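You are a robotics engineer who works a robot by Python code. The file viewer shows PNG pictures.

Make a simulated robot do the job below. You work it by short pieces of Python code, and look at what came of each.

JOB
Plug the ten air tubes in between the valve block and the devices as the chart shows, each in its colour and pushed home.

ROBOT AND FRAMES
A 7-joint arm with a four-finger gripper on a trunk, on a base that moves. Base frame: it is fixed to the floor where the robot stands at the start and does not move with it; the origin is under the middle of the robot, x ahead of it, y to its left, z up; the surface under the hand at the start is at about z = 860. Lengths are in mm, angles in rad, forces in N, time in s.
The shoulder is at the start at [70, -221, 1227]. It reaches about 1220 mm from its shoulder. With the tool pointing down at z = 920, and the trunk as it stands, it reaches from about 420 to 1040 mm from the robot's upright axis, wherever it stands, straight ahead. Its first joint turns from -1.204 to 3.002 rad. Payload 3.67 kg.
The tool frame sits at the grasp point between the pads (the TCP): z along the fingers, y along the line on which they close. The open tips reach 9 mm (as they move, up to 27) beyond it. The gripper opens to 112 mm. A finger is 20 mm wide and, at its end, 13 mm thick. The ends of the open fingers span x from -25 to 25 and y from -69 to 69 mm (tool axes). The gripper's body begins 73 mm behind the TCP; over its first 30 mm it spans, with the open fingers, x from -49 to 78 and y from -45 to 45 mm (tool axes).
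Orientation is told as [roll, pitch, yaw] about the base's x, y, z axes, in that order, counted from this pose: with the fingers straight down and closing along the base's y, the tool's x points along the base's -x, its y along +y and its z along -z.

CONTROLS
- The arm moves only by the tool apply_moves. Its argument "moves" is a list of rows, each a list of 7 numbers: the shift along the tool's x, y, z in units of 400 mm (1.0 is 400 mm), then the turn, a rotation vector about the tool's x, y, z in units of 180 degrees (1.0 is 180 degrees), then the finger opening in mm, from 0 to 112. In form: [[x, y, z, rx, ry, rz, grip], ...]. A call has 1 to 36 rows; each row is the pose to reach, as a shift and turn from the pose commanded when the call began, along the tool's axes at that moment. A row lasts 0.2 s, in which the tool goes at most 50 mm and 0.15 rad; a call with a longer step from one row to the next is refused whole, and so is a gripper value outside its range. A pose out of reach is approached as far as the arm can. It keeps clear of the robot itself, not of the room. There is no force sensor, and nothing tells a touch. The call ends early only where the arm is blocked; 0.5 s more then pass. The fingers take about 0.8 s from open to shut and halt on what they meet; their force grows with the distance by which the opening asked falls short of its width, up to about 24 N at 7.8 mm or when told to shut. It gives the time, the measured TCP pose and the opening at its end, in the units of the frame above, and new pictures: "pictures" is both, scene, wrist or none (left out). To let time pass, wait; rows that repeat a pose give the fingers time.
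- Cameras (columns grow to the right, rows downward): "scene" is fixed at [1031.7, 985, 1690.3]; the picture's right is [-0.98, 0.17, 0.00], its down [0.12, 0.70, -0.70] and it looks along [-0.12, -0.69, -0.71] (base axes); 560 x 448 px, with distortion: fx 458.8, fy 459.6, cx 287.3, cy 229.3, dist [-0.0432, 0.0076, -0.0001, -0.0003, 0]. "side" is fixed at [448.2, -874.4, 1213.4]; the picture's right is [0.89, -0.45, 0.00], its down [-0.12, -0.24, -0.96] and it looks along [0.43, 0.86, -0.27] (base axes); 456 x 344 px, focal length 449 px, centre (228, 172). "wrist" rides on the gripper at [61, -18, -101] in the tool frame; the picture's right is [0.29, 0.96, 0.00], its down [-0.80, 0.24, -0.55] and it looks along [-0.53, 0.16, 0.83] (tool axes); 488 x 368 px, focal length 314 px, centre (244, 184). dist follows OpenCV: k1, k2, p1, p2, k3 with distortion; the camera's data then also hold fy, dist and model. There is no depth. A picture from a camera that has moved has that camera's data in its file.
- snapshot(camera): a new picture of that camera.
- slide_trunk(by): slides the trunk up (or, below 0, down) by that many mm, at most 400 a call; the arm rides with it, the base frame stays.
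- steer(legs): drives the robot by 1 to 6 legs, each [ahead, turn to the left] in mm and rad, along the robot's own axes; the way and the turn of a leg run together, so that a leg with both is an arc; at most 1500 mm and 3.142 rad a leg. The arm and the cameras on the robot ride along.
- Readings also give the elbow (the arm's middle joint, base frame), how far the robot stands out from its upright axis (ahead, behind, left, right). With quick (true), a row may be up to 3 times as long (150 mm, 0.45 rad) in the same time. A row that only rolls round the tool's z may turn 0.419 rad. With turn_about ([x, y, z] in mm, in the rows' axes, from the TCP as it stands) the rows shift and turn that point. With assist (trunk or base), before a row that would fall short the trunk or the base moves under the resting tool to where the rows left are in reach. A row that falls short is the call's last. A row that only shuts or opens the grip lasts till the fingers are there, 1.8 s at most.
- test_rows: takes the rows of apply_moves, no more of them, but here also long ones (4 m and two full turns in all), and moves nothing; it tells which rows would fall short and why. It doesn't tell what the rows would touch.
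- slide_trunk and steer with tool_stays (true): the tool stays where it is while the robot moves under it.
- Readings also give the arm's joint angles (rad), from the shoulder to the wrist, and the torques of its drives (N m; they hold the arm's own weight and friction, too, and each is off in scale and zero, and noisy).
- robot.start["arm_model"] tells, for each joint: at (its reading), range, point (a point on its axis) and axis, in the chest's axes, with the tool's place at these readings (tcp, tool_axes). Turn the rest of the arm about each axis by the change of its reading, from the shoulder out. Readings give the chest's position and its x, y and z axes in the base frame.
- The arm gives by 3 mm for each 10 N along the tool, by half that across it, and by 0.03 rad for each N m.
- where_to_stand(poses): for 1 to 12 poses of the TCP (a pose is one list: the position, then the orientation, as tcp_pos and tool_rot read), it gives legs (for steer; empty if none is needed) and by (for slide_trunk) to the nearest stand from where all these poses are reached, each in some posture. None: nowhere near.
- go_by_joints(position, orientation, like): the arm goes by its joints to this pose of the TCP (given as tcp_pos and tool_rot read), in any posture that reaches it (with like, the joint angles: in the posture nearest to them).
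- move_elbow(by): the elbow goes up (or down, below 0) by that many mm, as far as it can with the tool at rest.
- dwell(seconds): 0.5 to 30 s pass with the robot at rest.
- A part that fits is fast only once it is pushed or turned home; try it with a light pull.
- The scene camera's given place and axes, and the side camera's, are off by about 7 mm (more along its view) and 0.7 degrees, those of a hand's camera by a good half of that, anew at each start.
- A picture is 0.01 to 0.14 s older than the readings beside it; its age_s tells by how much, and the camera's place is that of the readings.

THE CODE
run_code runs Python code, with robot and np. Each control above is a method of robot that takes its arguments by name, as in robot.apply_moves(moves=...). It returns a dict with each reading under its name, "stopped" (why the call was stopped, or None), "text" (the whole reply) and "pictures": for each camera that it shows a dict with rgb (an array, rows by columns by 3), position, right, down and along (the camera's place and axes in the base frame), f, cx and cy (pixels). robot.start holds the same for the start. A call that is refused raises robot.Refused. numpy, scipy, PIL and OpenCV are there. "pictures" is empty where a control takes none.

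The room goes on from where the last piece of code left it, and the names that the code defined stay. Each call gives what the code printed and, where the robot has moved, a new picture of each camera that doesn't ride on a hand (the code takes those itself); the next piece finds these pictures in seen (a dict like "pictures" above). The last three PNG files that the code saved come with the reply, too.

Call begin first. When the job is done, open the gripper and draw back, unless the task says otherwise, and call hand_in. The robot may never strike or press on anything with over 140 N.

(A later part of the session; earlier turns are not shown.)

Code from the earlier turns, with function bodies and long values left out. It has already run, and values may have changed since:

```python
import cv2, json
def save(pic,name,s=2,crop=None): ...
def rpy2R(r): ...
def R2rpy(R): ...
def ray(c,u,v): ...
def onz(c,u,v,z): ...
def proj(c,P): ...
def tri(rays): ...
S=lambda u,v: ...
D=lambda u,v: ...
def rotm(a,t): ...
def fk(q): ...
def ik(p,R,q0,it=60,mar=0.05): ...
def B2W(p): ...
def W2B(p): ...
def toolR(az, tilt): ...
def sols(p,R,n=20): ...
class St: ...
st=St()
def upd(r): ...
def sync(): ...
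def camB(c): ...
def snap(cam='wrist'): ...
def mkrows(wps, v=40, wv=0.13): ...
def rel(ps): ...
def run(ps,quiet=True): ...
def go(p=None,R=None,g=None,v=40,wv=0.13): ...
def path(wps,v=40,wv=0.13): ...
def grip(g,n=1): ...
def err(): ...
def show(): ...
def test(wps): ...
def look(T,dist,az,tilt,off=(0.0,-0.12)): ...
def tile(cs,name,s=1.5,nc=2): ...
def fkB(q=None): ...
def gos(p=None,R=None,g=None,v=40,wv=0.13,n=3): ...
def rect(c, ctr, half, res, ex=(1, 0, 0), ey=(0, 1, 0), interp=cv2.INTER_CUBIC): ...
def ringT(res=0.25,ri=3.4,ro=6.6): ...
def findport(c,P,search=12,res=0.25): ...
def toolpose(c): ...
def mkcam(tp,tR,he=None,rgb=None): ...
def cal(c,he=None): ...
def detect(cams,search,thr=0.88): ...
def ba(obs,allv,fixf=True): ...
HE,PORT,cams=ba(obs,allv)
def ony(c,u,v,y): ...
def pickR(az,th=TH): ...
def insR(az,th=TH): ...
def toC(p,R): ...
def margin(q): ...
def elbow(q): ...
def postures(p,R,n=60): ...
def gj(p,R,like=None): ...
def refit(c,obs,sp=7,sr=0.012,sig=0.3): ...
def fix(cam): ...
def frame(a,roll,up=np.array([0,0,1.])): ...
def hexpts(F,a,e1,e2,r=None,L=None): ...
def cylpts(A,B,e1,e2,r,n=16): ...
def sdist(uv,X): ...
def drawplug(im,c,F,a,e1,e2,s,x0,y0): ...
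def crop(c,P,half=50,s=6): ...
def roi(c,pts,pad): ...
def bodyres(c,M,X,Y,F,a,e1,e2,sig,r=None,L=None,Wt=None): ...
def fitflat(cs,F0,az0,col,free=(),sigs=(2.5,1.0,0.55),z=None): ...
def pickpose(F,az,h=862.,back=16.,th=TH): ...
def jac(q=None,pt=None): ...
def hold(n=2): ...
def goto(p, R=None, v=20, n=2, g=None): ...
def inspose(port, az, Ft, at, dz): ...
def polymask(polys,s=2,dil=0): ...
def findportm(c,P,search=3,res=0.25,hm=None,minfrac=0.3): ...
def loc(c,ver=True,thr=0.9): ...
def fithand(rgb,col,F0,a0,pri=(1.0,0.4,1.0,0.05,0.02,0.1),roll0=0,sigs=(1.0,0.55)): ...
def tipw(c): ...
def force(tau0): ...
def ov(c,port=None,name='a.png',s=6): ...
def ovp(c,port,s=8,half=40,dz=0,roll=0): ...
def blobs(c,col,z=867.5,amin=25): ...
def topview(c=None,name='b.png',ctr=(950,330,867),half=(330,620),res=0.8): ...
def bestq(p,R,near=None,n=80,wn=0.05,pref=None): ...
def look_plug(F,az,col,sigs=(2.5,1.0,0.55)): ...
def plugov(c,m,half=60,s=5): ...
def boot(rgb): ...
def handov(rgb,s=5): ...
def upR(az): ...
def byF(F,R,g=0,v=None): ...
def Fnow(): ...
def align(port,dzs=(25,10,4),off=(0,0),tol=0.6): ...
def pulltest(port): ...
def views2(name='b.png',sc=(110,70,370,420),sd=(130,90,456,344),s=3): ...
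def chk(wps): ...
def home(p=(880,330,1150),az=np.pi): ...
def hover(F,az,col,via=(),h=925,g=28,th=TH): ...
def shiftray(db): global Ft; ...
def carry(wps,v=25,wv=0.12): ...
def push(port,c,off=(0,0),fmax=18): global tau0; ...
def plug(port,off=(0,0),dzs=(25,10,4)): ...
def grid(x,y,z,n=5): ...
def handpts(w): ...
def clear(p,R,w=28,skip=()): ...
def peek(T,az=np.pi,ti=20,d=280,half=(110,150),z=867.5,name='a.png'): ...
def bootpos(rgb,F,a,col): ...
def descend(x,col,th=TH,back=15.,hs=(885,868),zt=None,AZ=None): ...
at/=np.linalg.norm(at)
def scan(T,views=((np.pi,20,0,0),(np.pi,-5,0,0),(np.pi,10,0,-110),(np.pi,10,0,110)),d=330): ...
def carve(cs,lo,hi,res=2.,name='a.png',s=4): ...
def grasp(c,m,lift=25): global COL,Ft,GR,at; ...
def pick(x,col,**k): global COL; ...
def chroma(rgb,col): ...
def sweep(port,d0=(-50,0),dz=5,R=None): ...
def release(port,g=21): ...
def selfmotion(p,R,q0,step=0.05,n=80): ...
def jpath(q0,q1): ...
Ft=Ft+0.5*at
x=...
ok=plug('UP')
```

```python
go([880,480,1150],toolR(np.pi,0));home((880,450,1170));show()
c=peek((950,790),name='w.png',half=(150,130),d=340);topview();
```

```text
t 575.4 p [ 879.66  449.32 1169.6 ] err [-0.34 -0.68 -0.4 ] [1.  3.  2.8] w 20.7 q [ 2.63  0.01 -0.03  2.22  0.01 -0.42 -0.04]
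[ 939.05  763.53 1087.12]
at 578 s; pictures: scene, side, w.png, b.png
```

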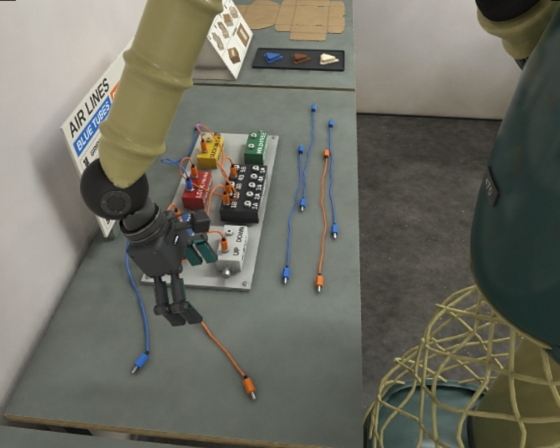

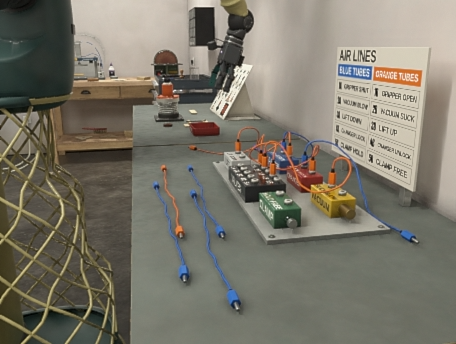

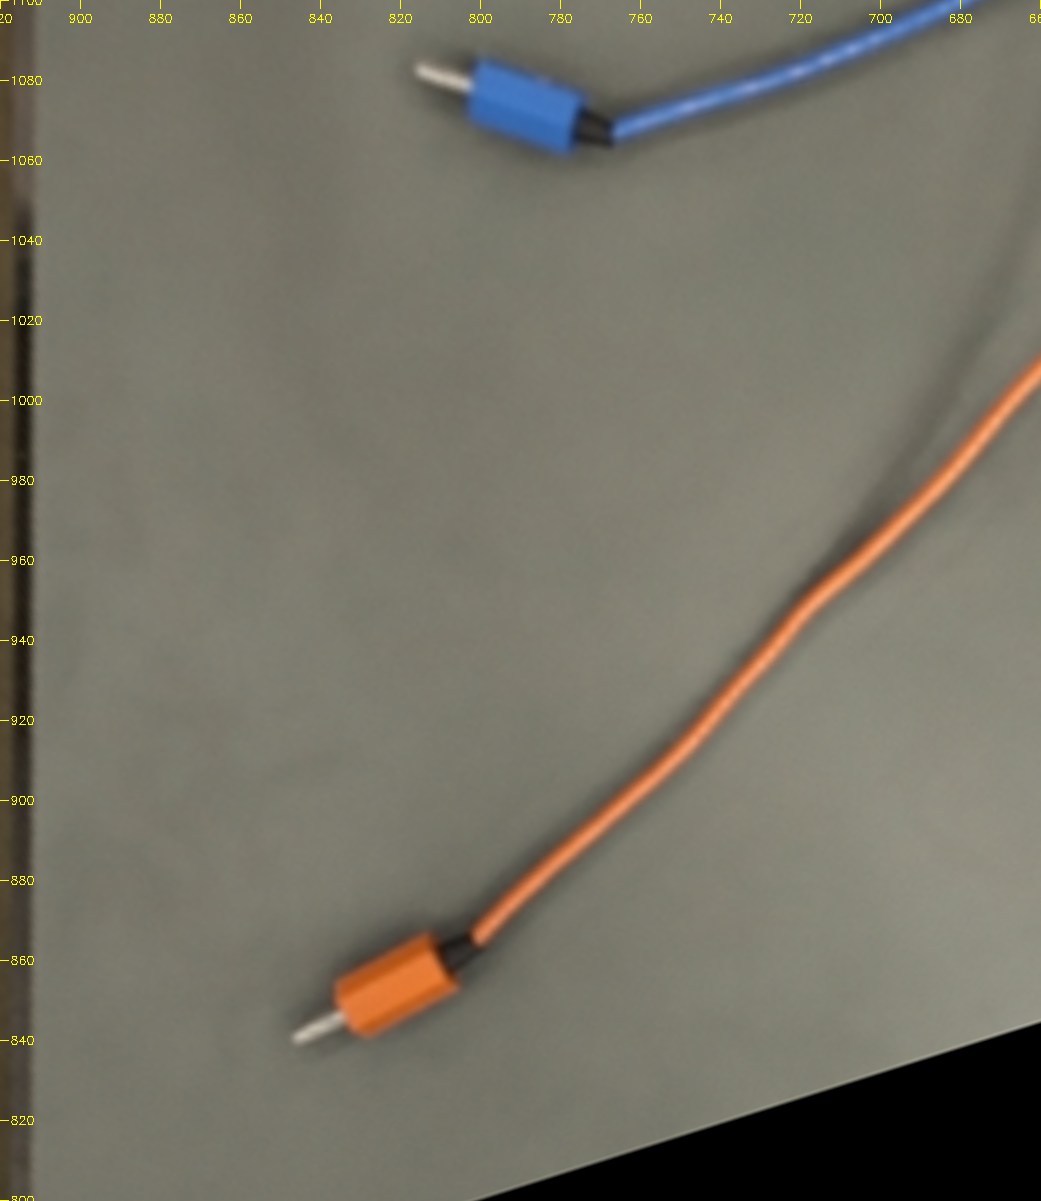

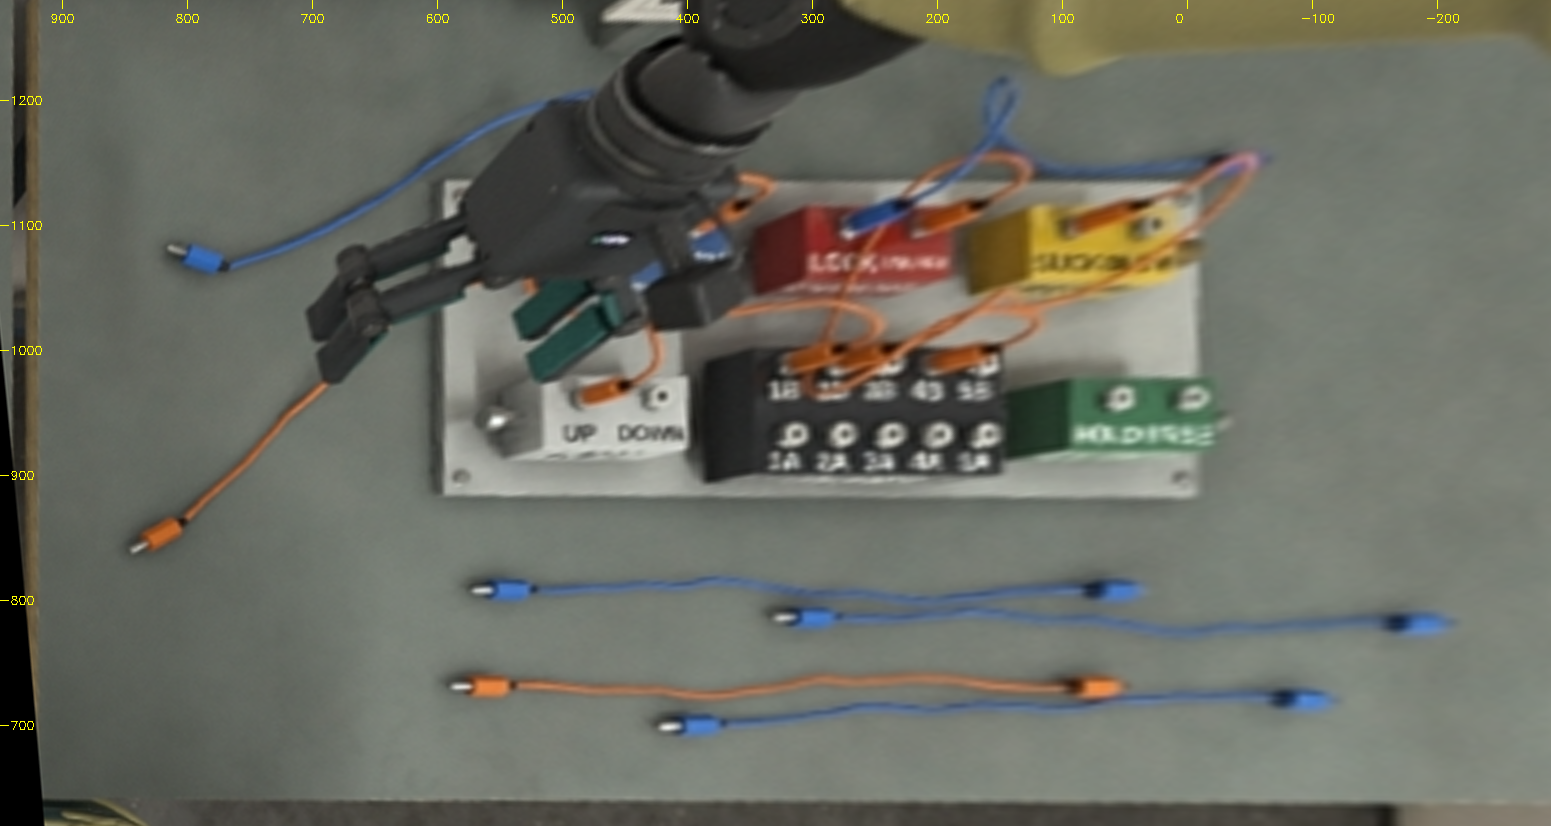

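```python
x,m,e=fitflat([c],(847,833),np.radians(115),'o');print(x[:3],e,clear(*pickpose(x[:2],x[2],862.5,15)))
XB,m,e=fitflat([c],(1079,801),np.radians(73),'b');print(XB[:3],e,clear(*pickpose(XB[:2],XB[2],862.5,15)))
x=hover(x[:2],x[2],'o',[([880,780,1070],toolR(x[2],0.6))],h=930,g=30)
```

```text
[847.97 832.13   2.06] 0.08724076432130357 [('liftrod', 29.3), ('UP', 44.3), ('lift', 45.1)]
[1077.39  800.2     1.23] 0.10852566006395464 [('UP', 16.3), ('lift', 22.6), ('grp', 27.5)]
t 581.8 p [862.2  807.17 964.8 ] err [0.41 1.08 2.93] [0.73 3.47 4.23] w 30.1 q [ 1.71  0.28  0.63  1.74  0.57 -0.76  0.58]
  elbow [ 876.35  341.22 1419.32]
  hover fit [847.12 832.72   2.07] e 0.07
at 582 s; pictures: scene, side, w.png
```

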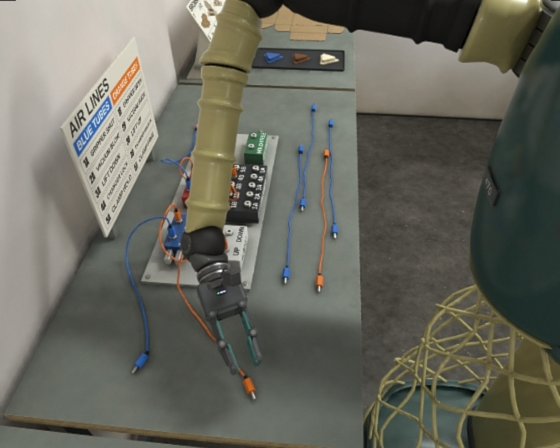

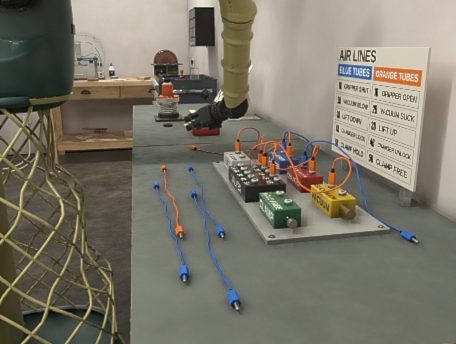

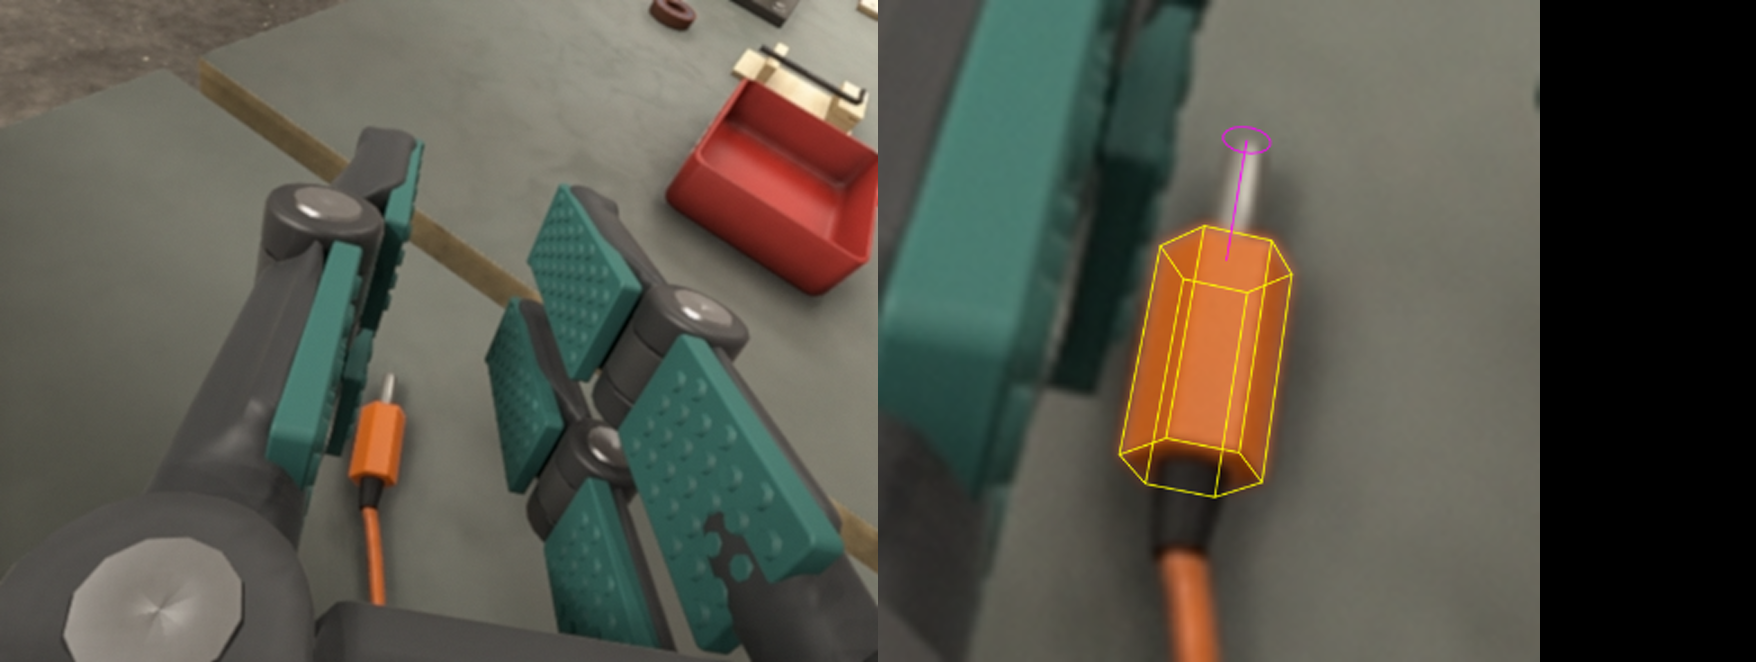

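```python
ok=pick(x,'o')
if ok: carry([byF([880,800,980],st.Q),byF([980,690,1060],upR(np.radians(130))),byF([1040,560,1100],upR(np.pi)),byF([1040,400,1100],upR(np.pi)),byF([990,290,1080],upR(np.pi)),byF([940,297,1050],upR(np.pi))],v=20)
```

```text
clearance [('liftrod', 30.7), ('lift', 44.5), ('UP', 45.5)]
  h 885 [847.72 831.58   2.06] e 0.08 in tool [-33.71   0.64  44.52]
  h 868 [847.24 832.63   2.06] e 0.12 in tool [-21.2   -1.69  38.85]
  low K 861.7/862.0 [847.24 833.19   2.05] e 0.11 in tool [-14.32   1.33  37.8 ] dt [-0.27  0.27]
  low K 861.2/861.7 [847.56 831.58   2.06] e 0.13 in tool [-14.6    0.45  36.2 ] dt [-0.05  0.13]
  Ft [-14.6   0.   36.2] [ 0.34 -0.    0.94] width 15.9 boot before/after [25.7 35.3] [25.7 35. ]
t 600.7 p [ 914.03  296.26 1081.5 ] err [ 0.08 -0.74  2.43] [ 0.94  2.39 -0.86] w 15.9 q [ 2.54  0.67 -0.03  2.23 -1.98 -0.39  1.42]
  elbow [ 632.21  136.82 1693.59]
  loc DOWN(0.4,-0.0|1.0) BLOW(0.3,-0.1|1.0) 5B(0.4,0.1|1.0) 3A(0.5,0.0|0.5) 3B(0.4,0.0|1.0) 2A(0.4,-0.0|1.0) 1A(0.4,0.0|1.0) corr [-0.38 -0.05  0.03] res 0.11
at 601 s; pictures: scene, side, a.png, w.png, b.png
```

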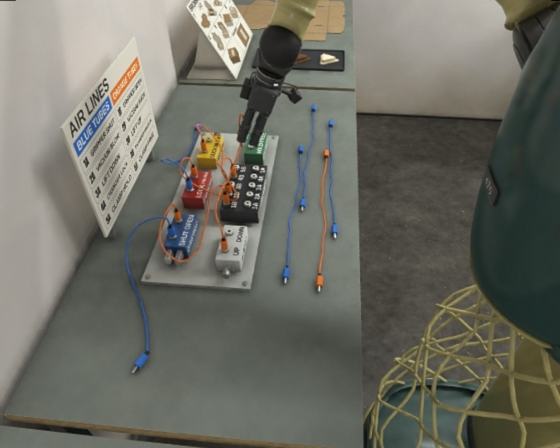

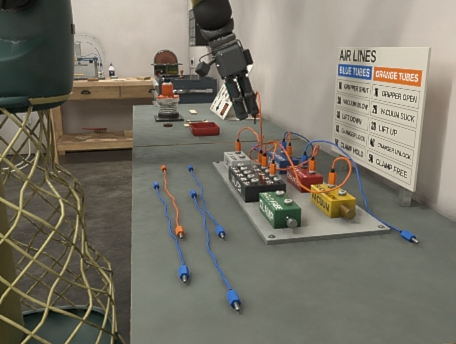

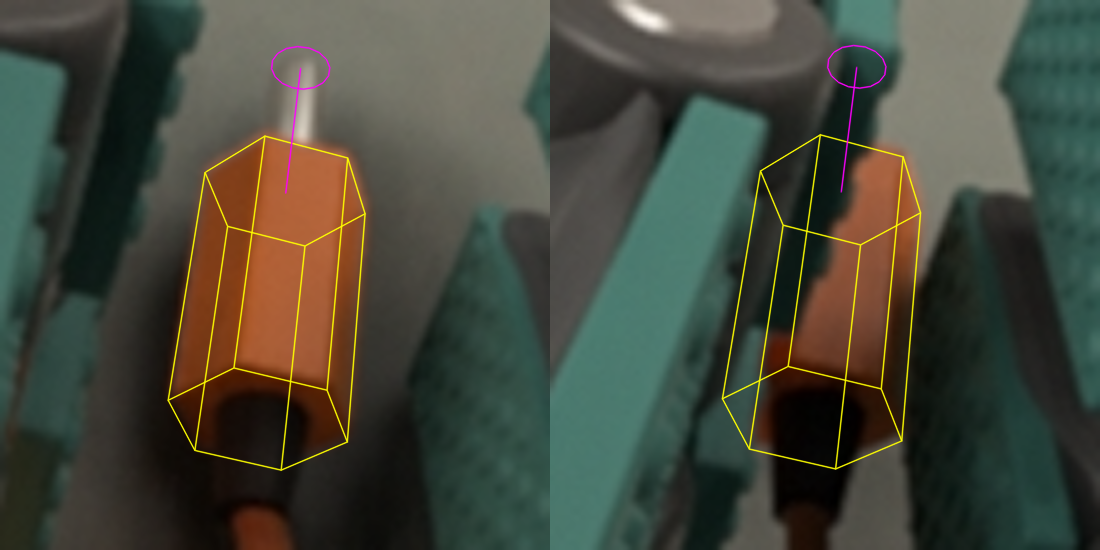

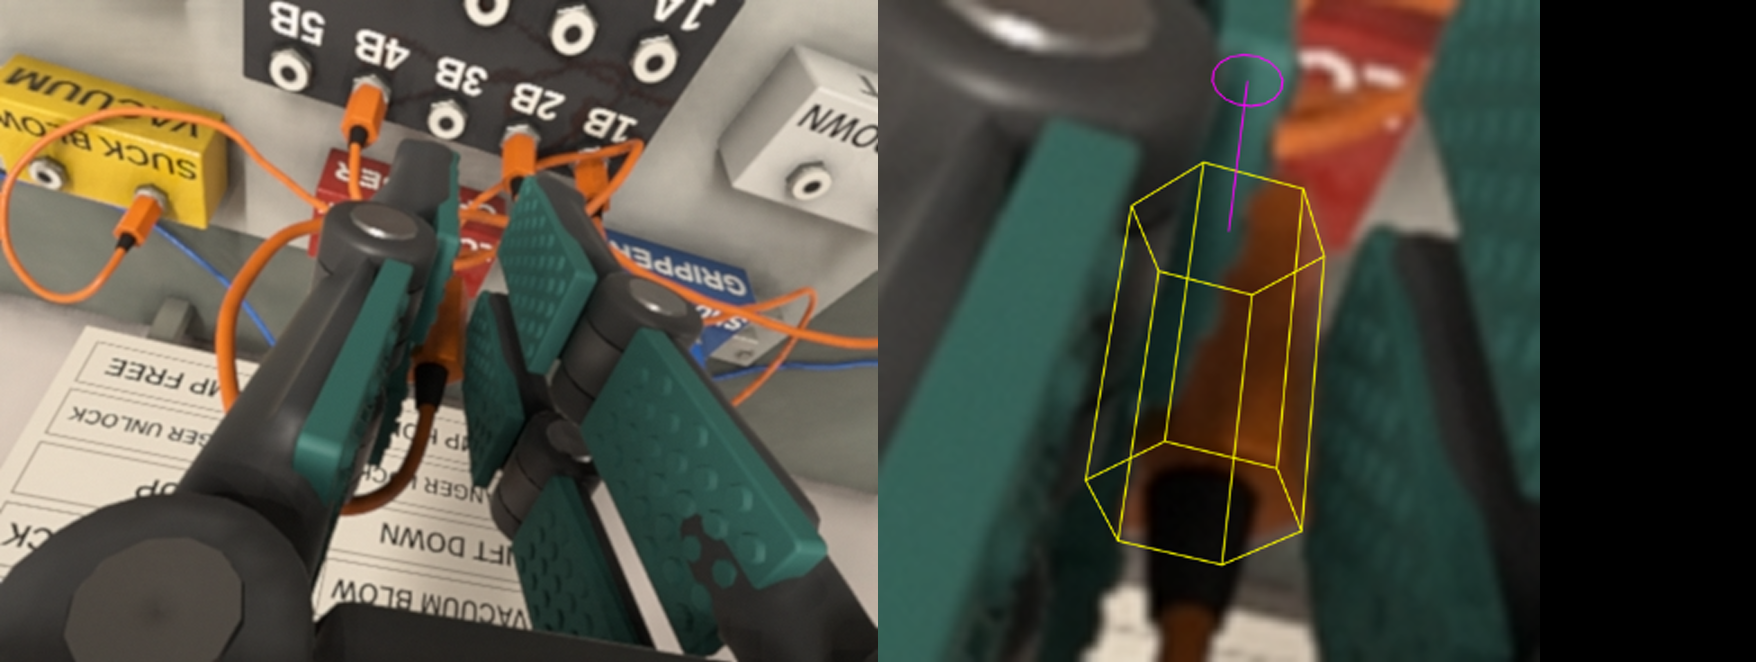

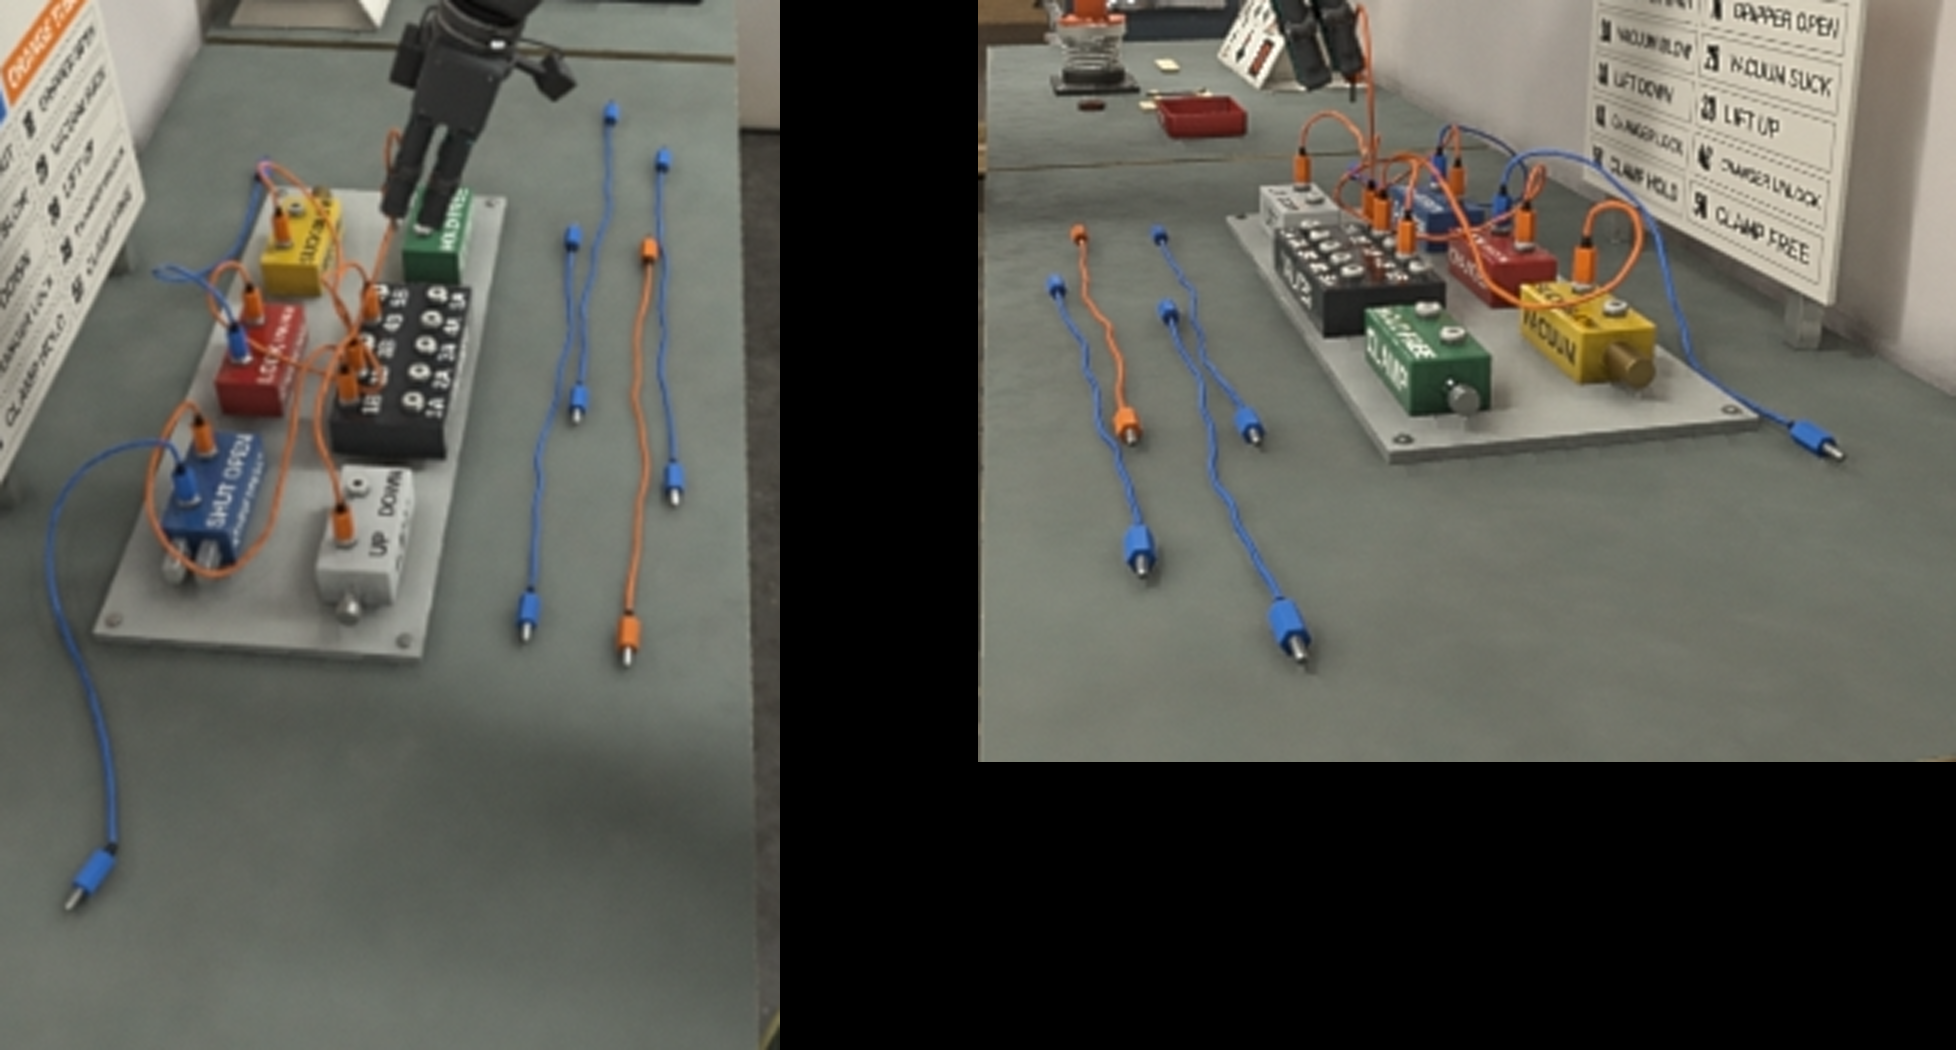

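```python
V2=dict(sc=(150,110,300,290),sd=(200,90,380,240),s=5.5)
cs=[]
for F_ in([968,297,1050],[965,297,1010],[965,297,975]):
    gos(*byF(F_,st.Q)[:2],v=8,n=2);cs.append(loc(snap(),False)[0])
tile(cs,'w.png',1.7,2);views2(**V2);print(bootpos(cs[-1]['rgb'],Ft,at,'o'))
```

```text
[25.4 35.3]
at 606 s; pictures: scene, side, w.png, b.png
```

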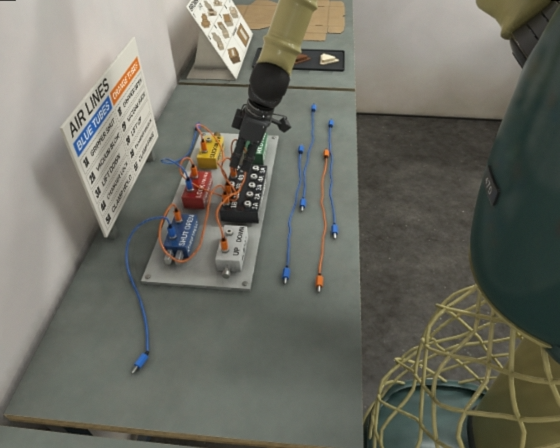

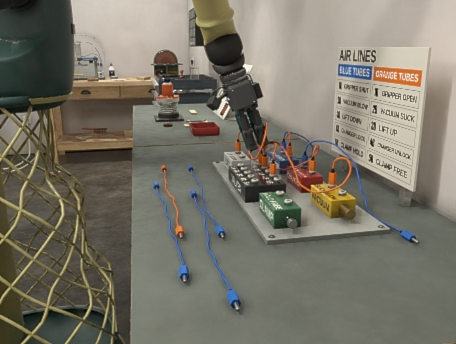

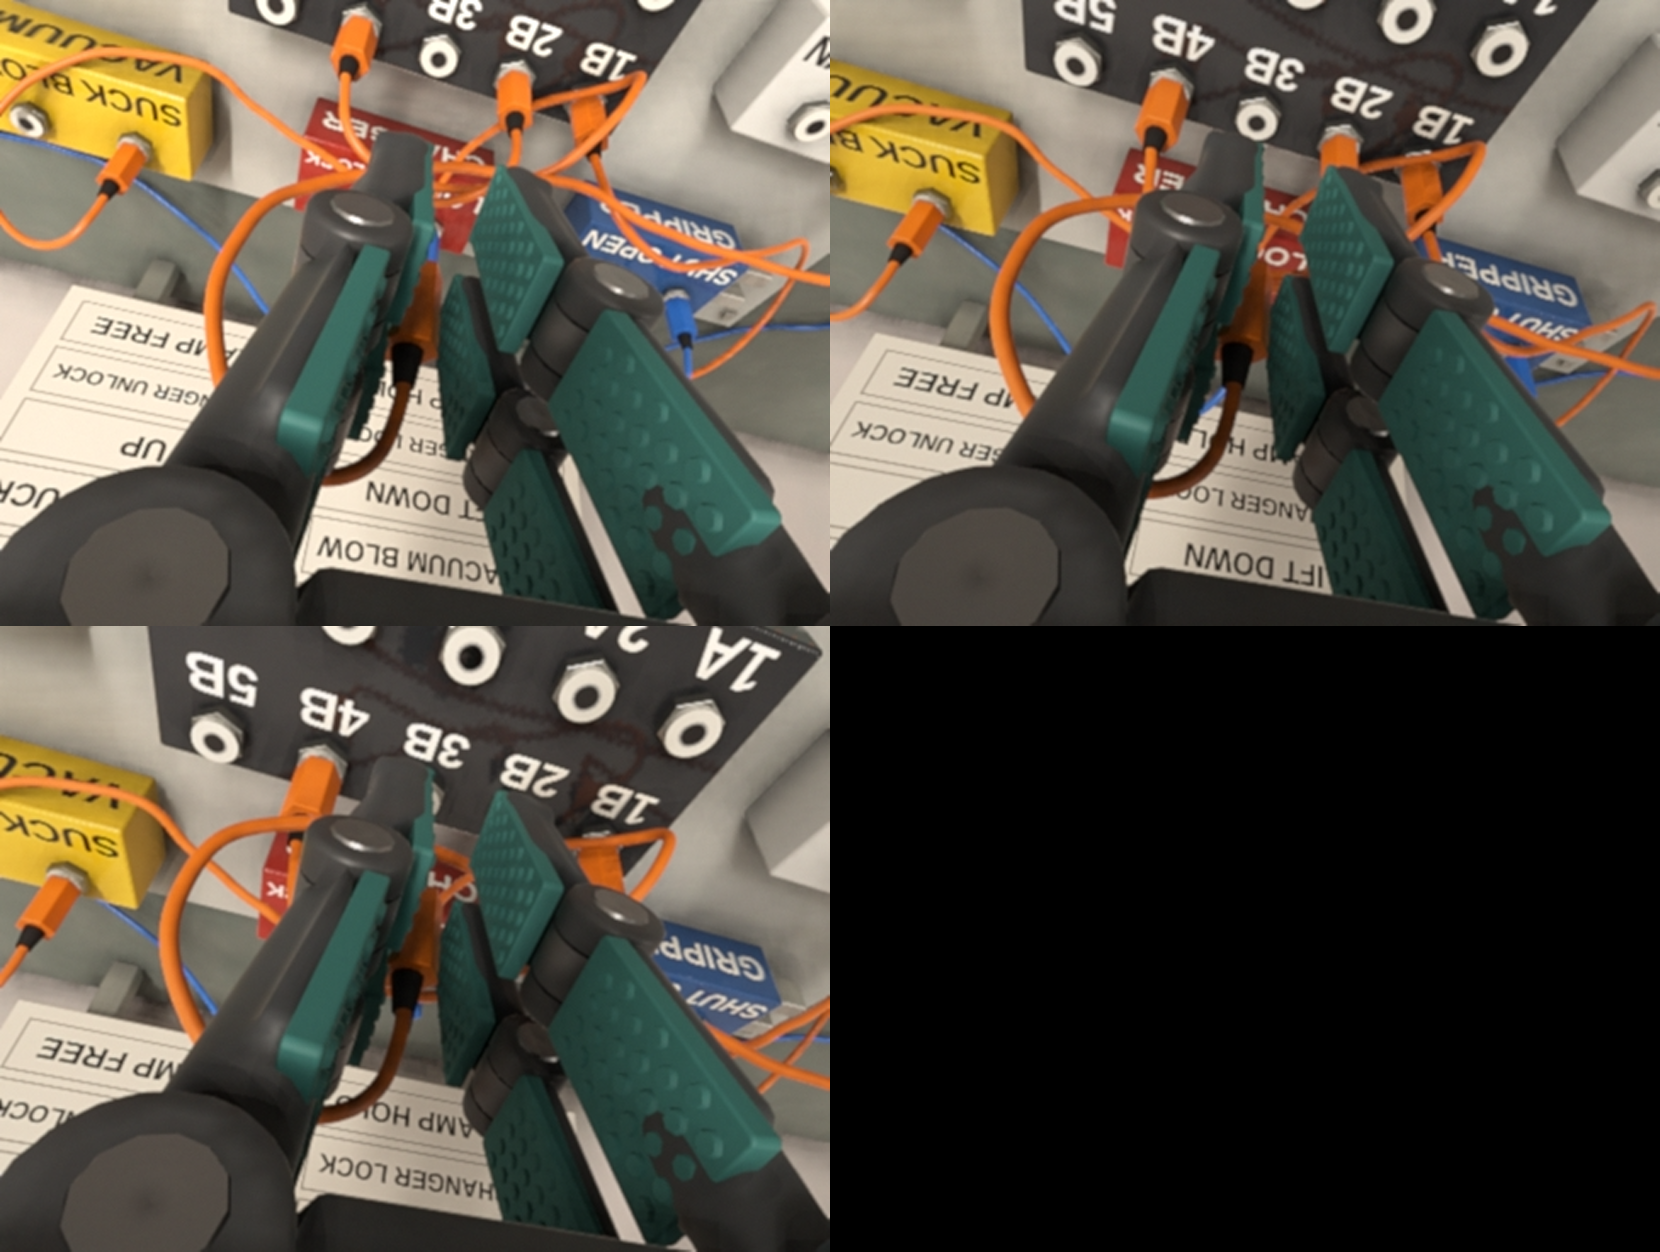

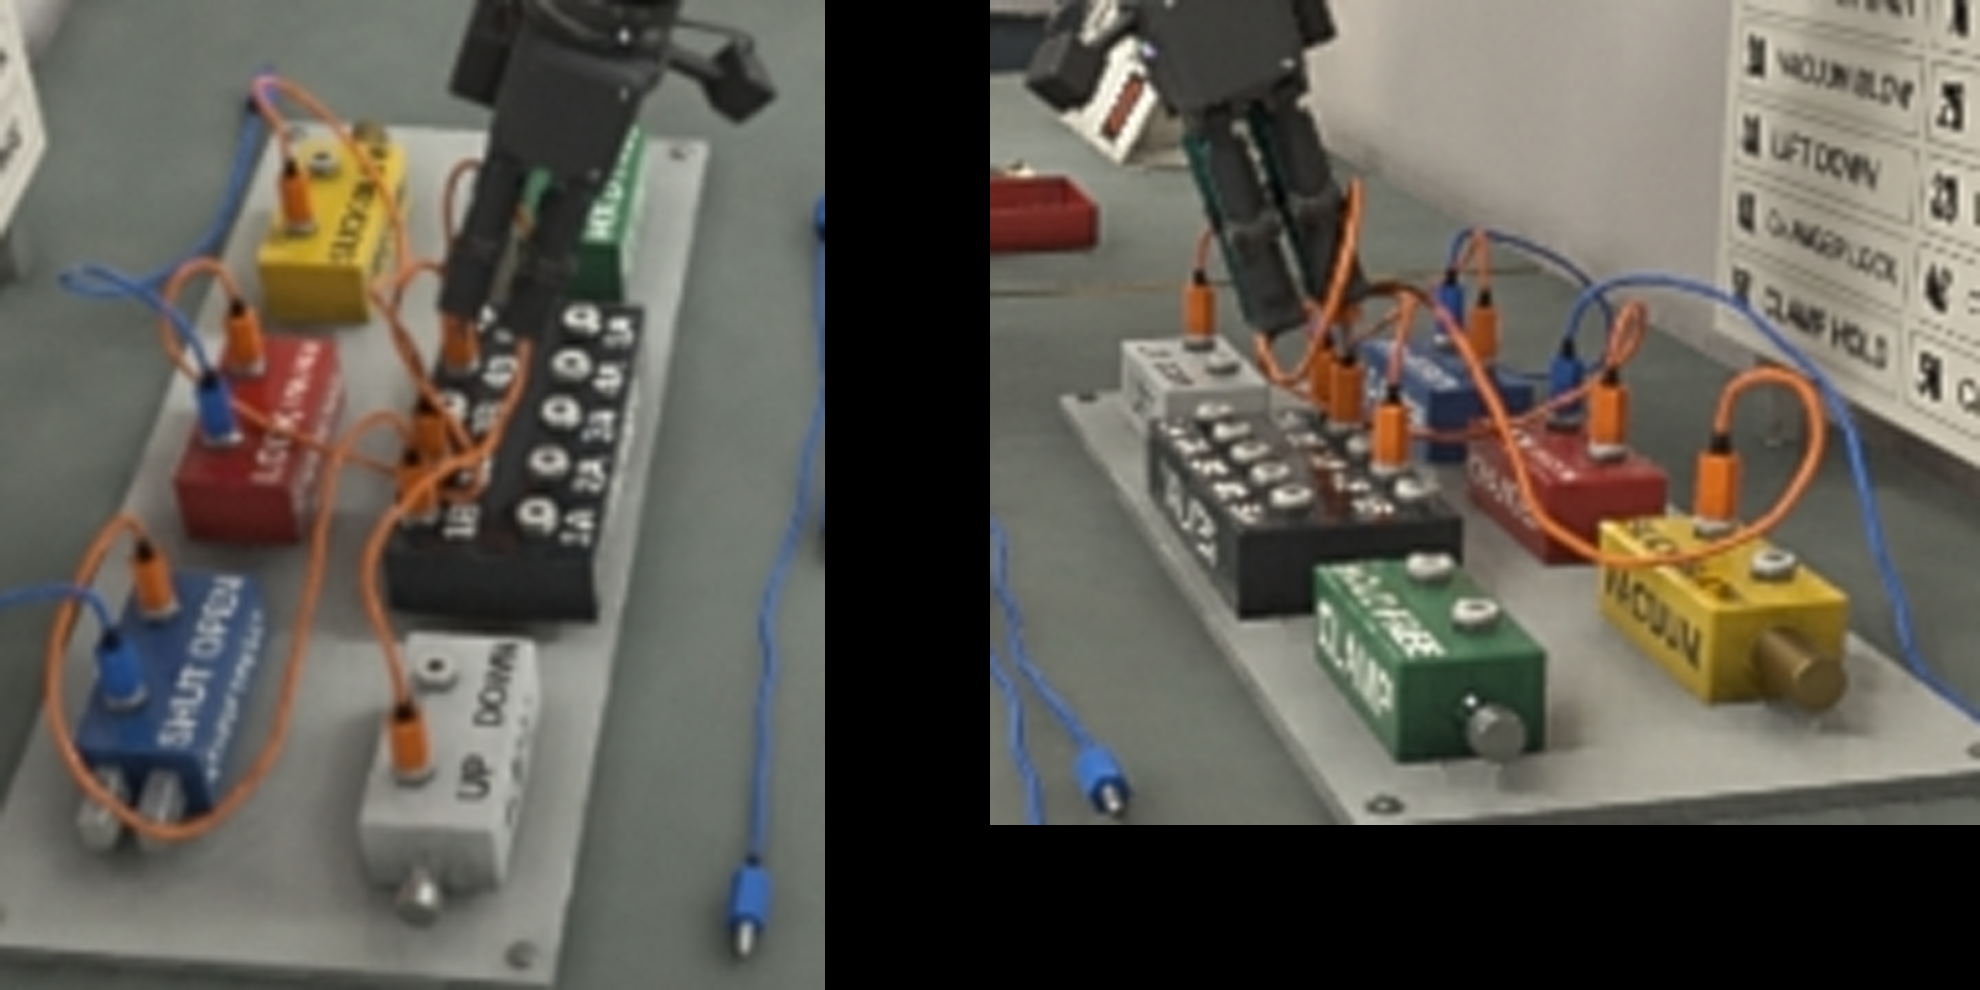

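```python
cs=[]
for F_ in([975,297,975],[975,297,955],[975,297,941]):
    gos(*byF(F_,st.Q)[:2],v=6,n=2);cs.append(loc(snap(),False)[0])
c=cs[-1];print(tipw(c)-PORT['3B'])
tile(cs+[cv2.resize(ov(c,'3B',None,4),(368,368))],'w.png',1.7,2);views2(**V2);print(bootpos(cs[-1]['rgb'],Ft,at,'o'))
```

```text
[0.02 0.55 5.51]
[25.4 35.4]
at 609 s; pictures: scene, side, w.png, b.png
```

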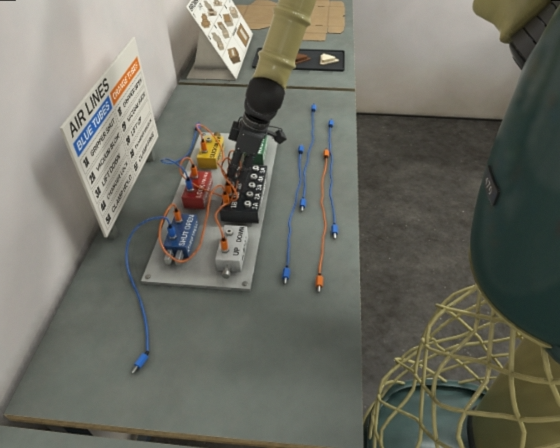

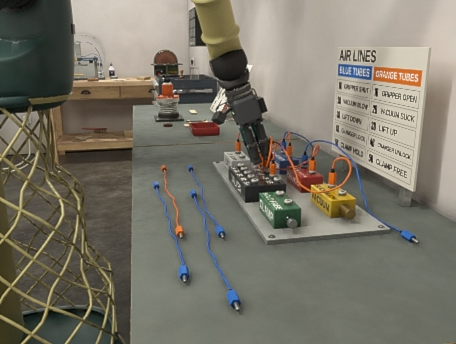

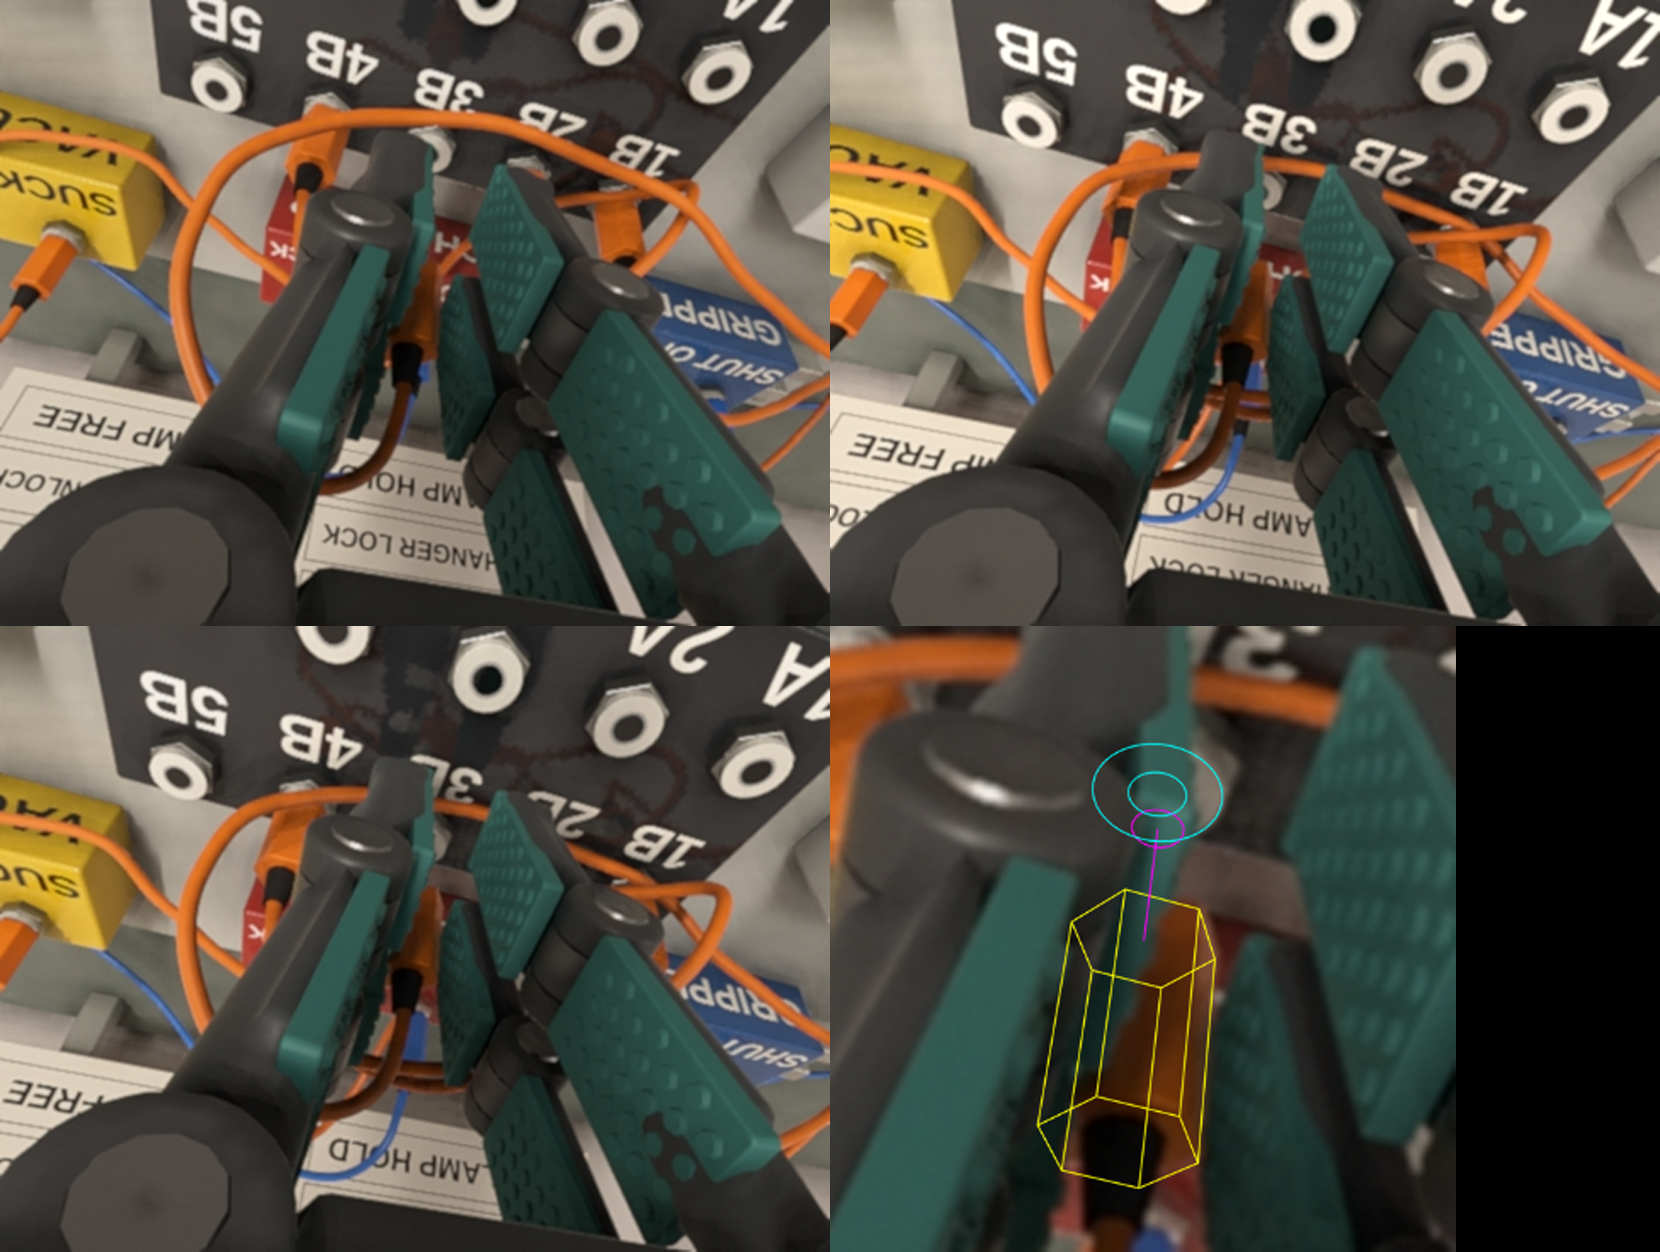

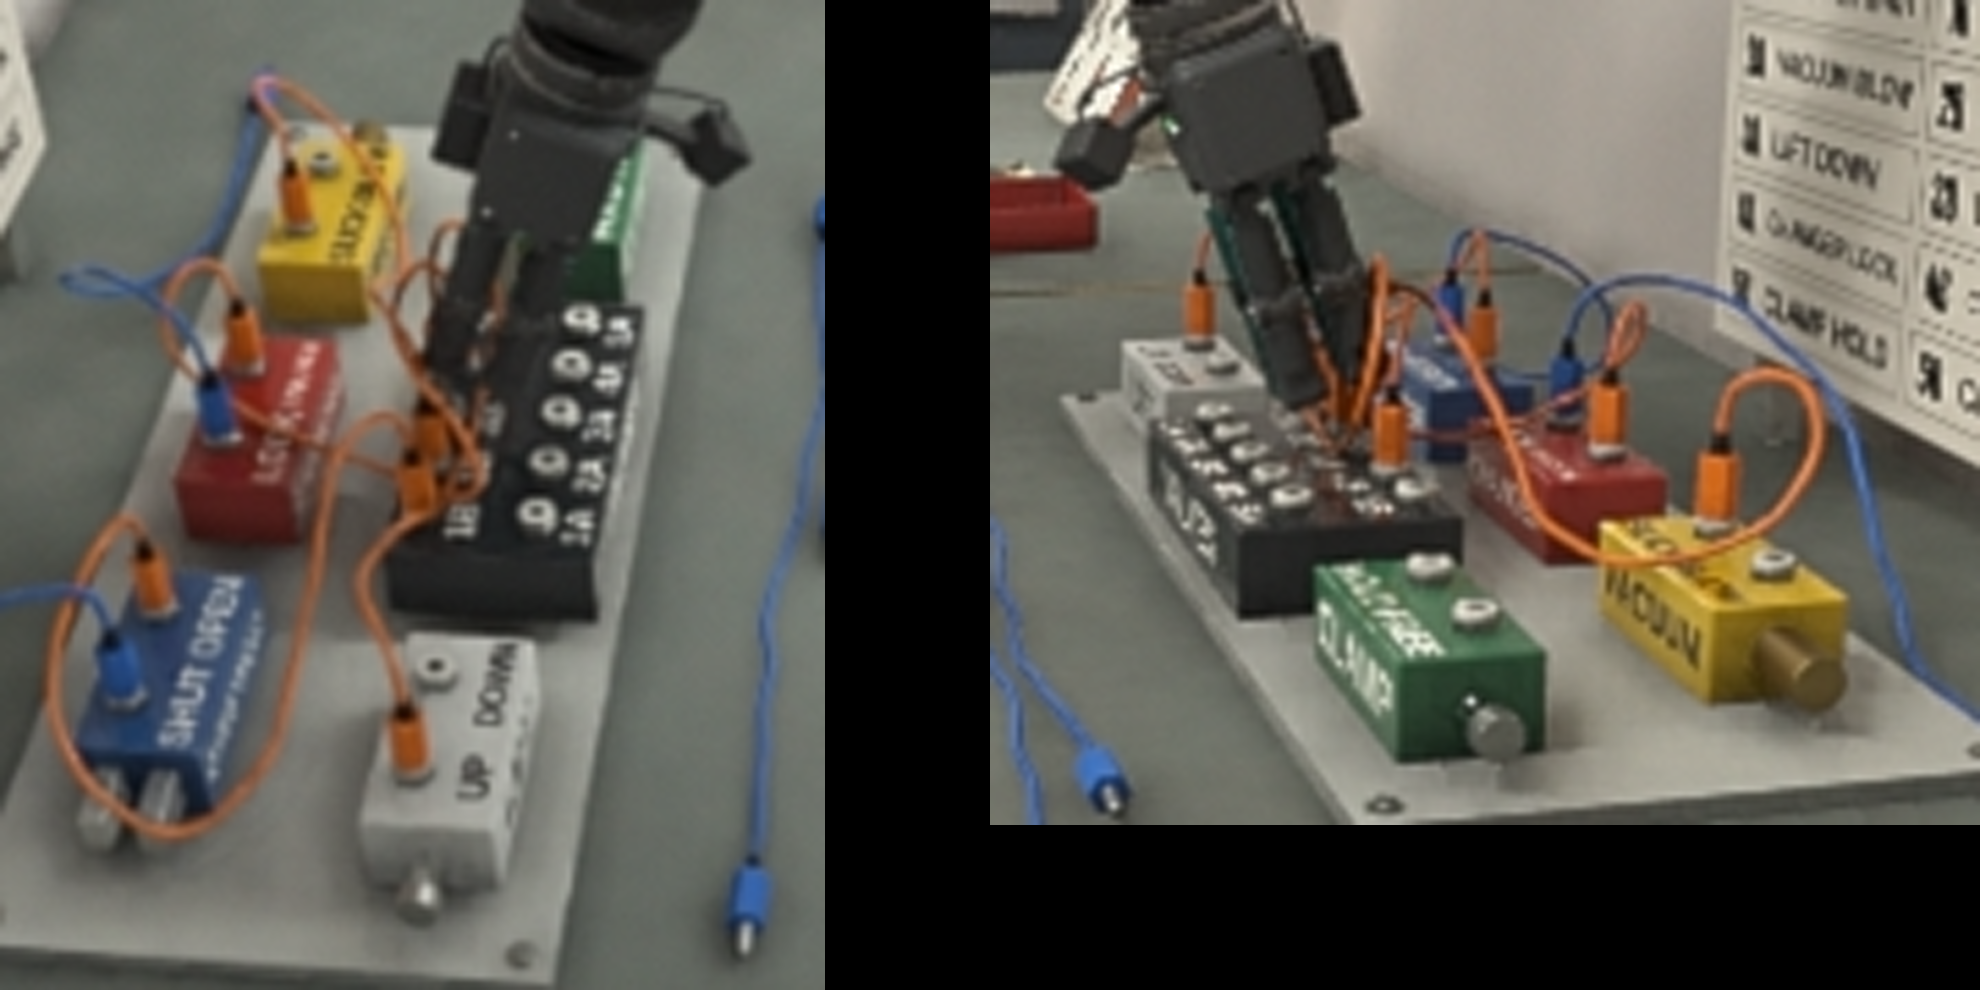

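```python
ok=plug('3B',dzs=(4,));print(ok)
if ok:
    c=snap();go(st.P+[-20,0,40],v=15);c2=snap();go(st.P+[-20,0,80],v=25);gos(*look([960,330,918],330,np.pi,15),g=112);save(snap(),'w.png',2.5);views2(**V2)
```

```text
aligned [ 0.32 -0.38  3.09] ports seen 5 axis [-0. -0. -1.]
  push 1.6:2 0.2:0 -2.1:2 -2.6:3 -4.5:4 -5.9:4 -8.5:4 -10.2:3 -10.9:6 -11.7:9 -12.4:11 -15.0:10 -16.6:11 -16.9:10 -16.9:11 -17.0:15 end [  0.75   0.07 -17.04] [ 1.25 -3.63 15.18]
  pull -17.0:13 -17.1:4 -17.1:2 -17.0:1 -17.1:-2 -17.0:-8 end [  0.35   0.01 -16.96] HOLDS
True
at 630 s; pictures: scene, side, a.png, w.png, b.png
```

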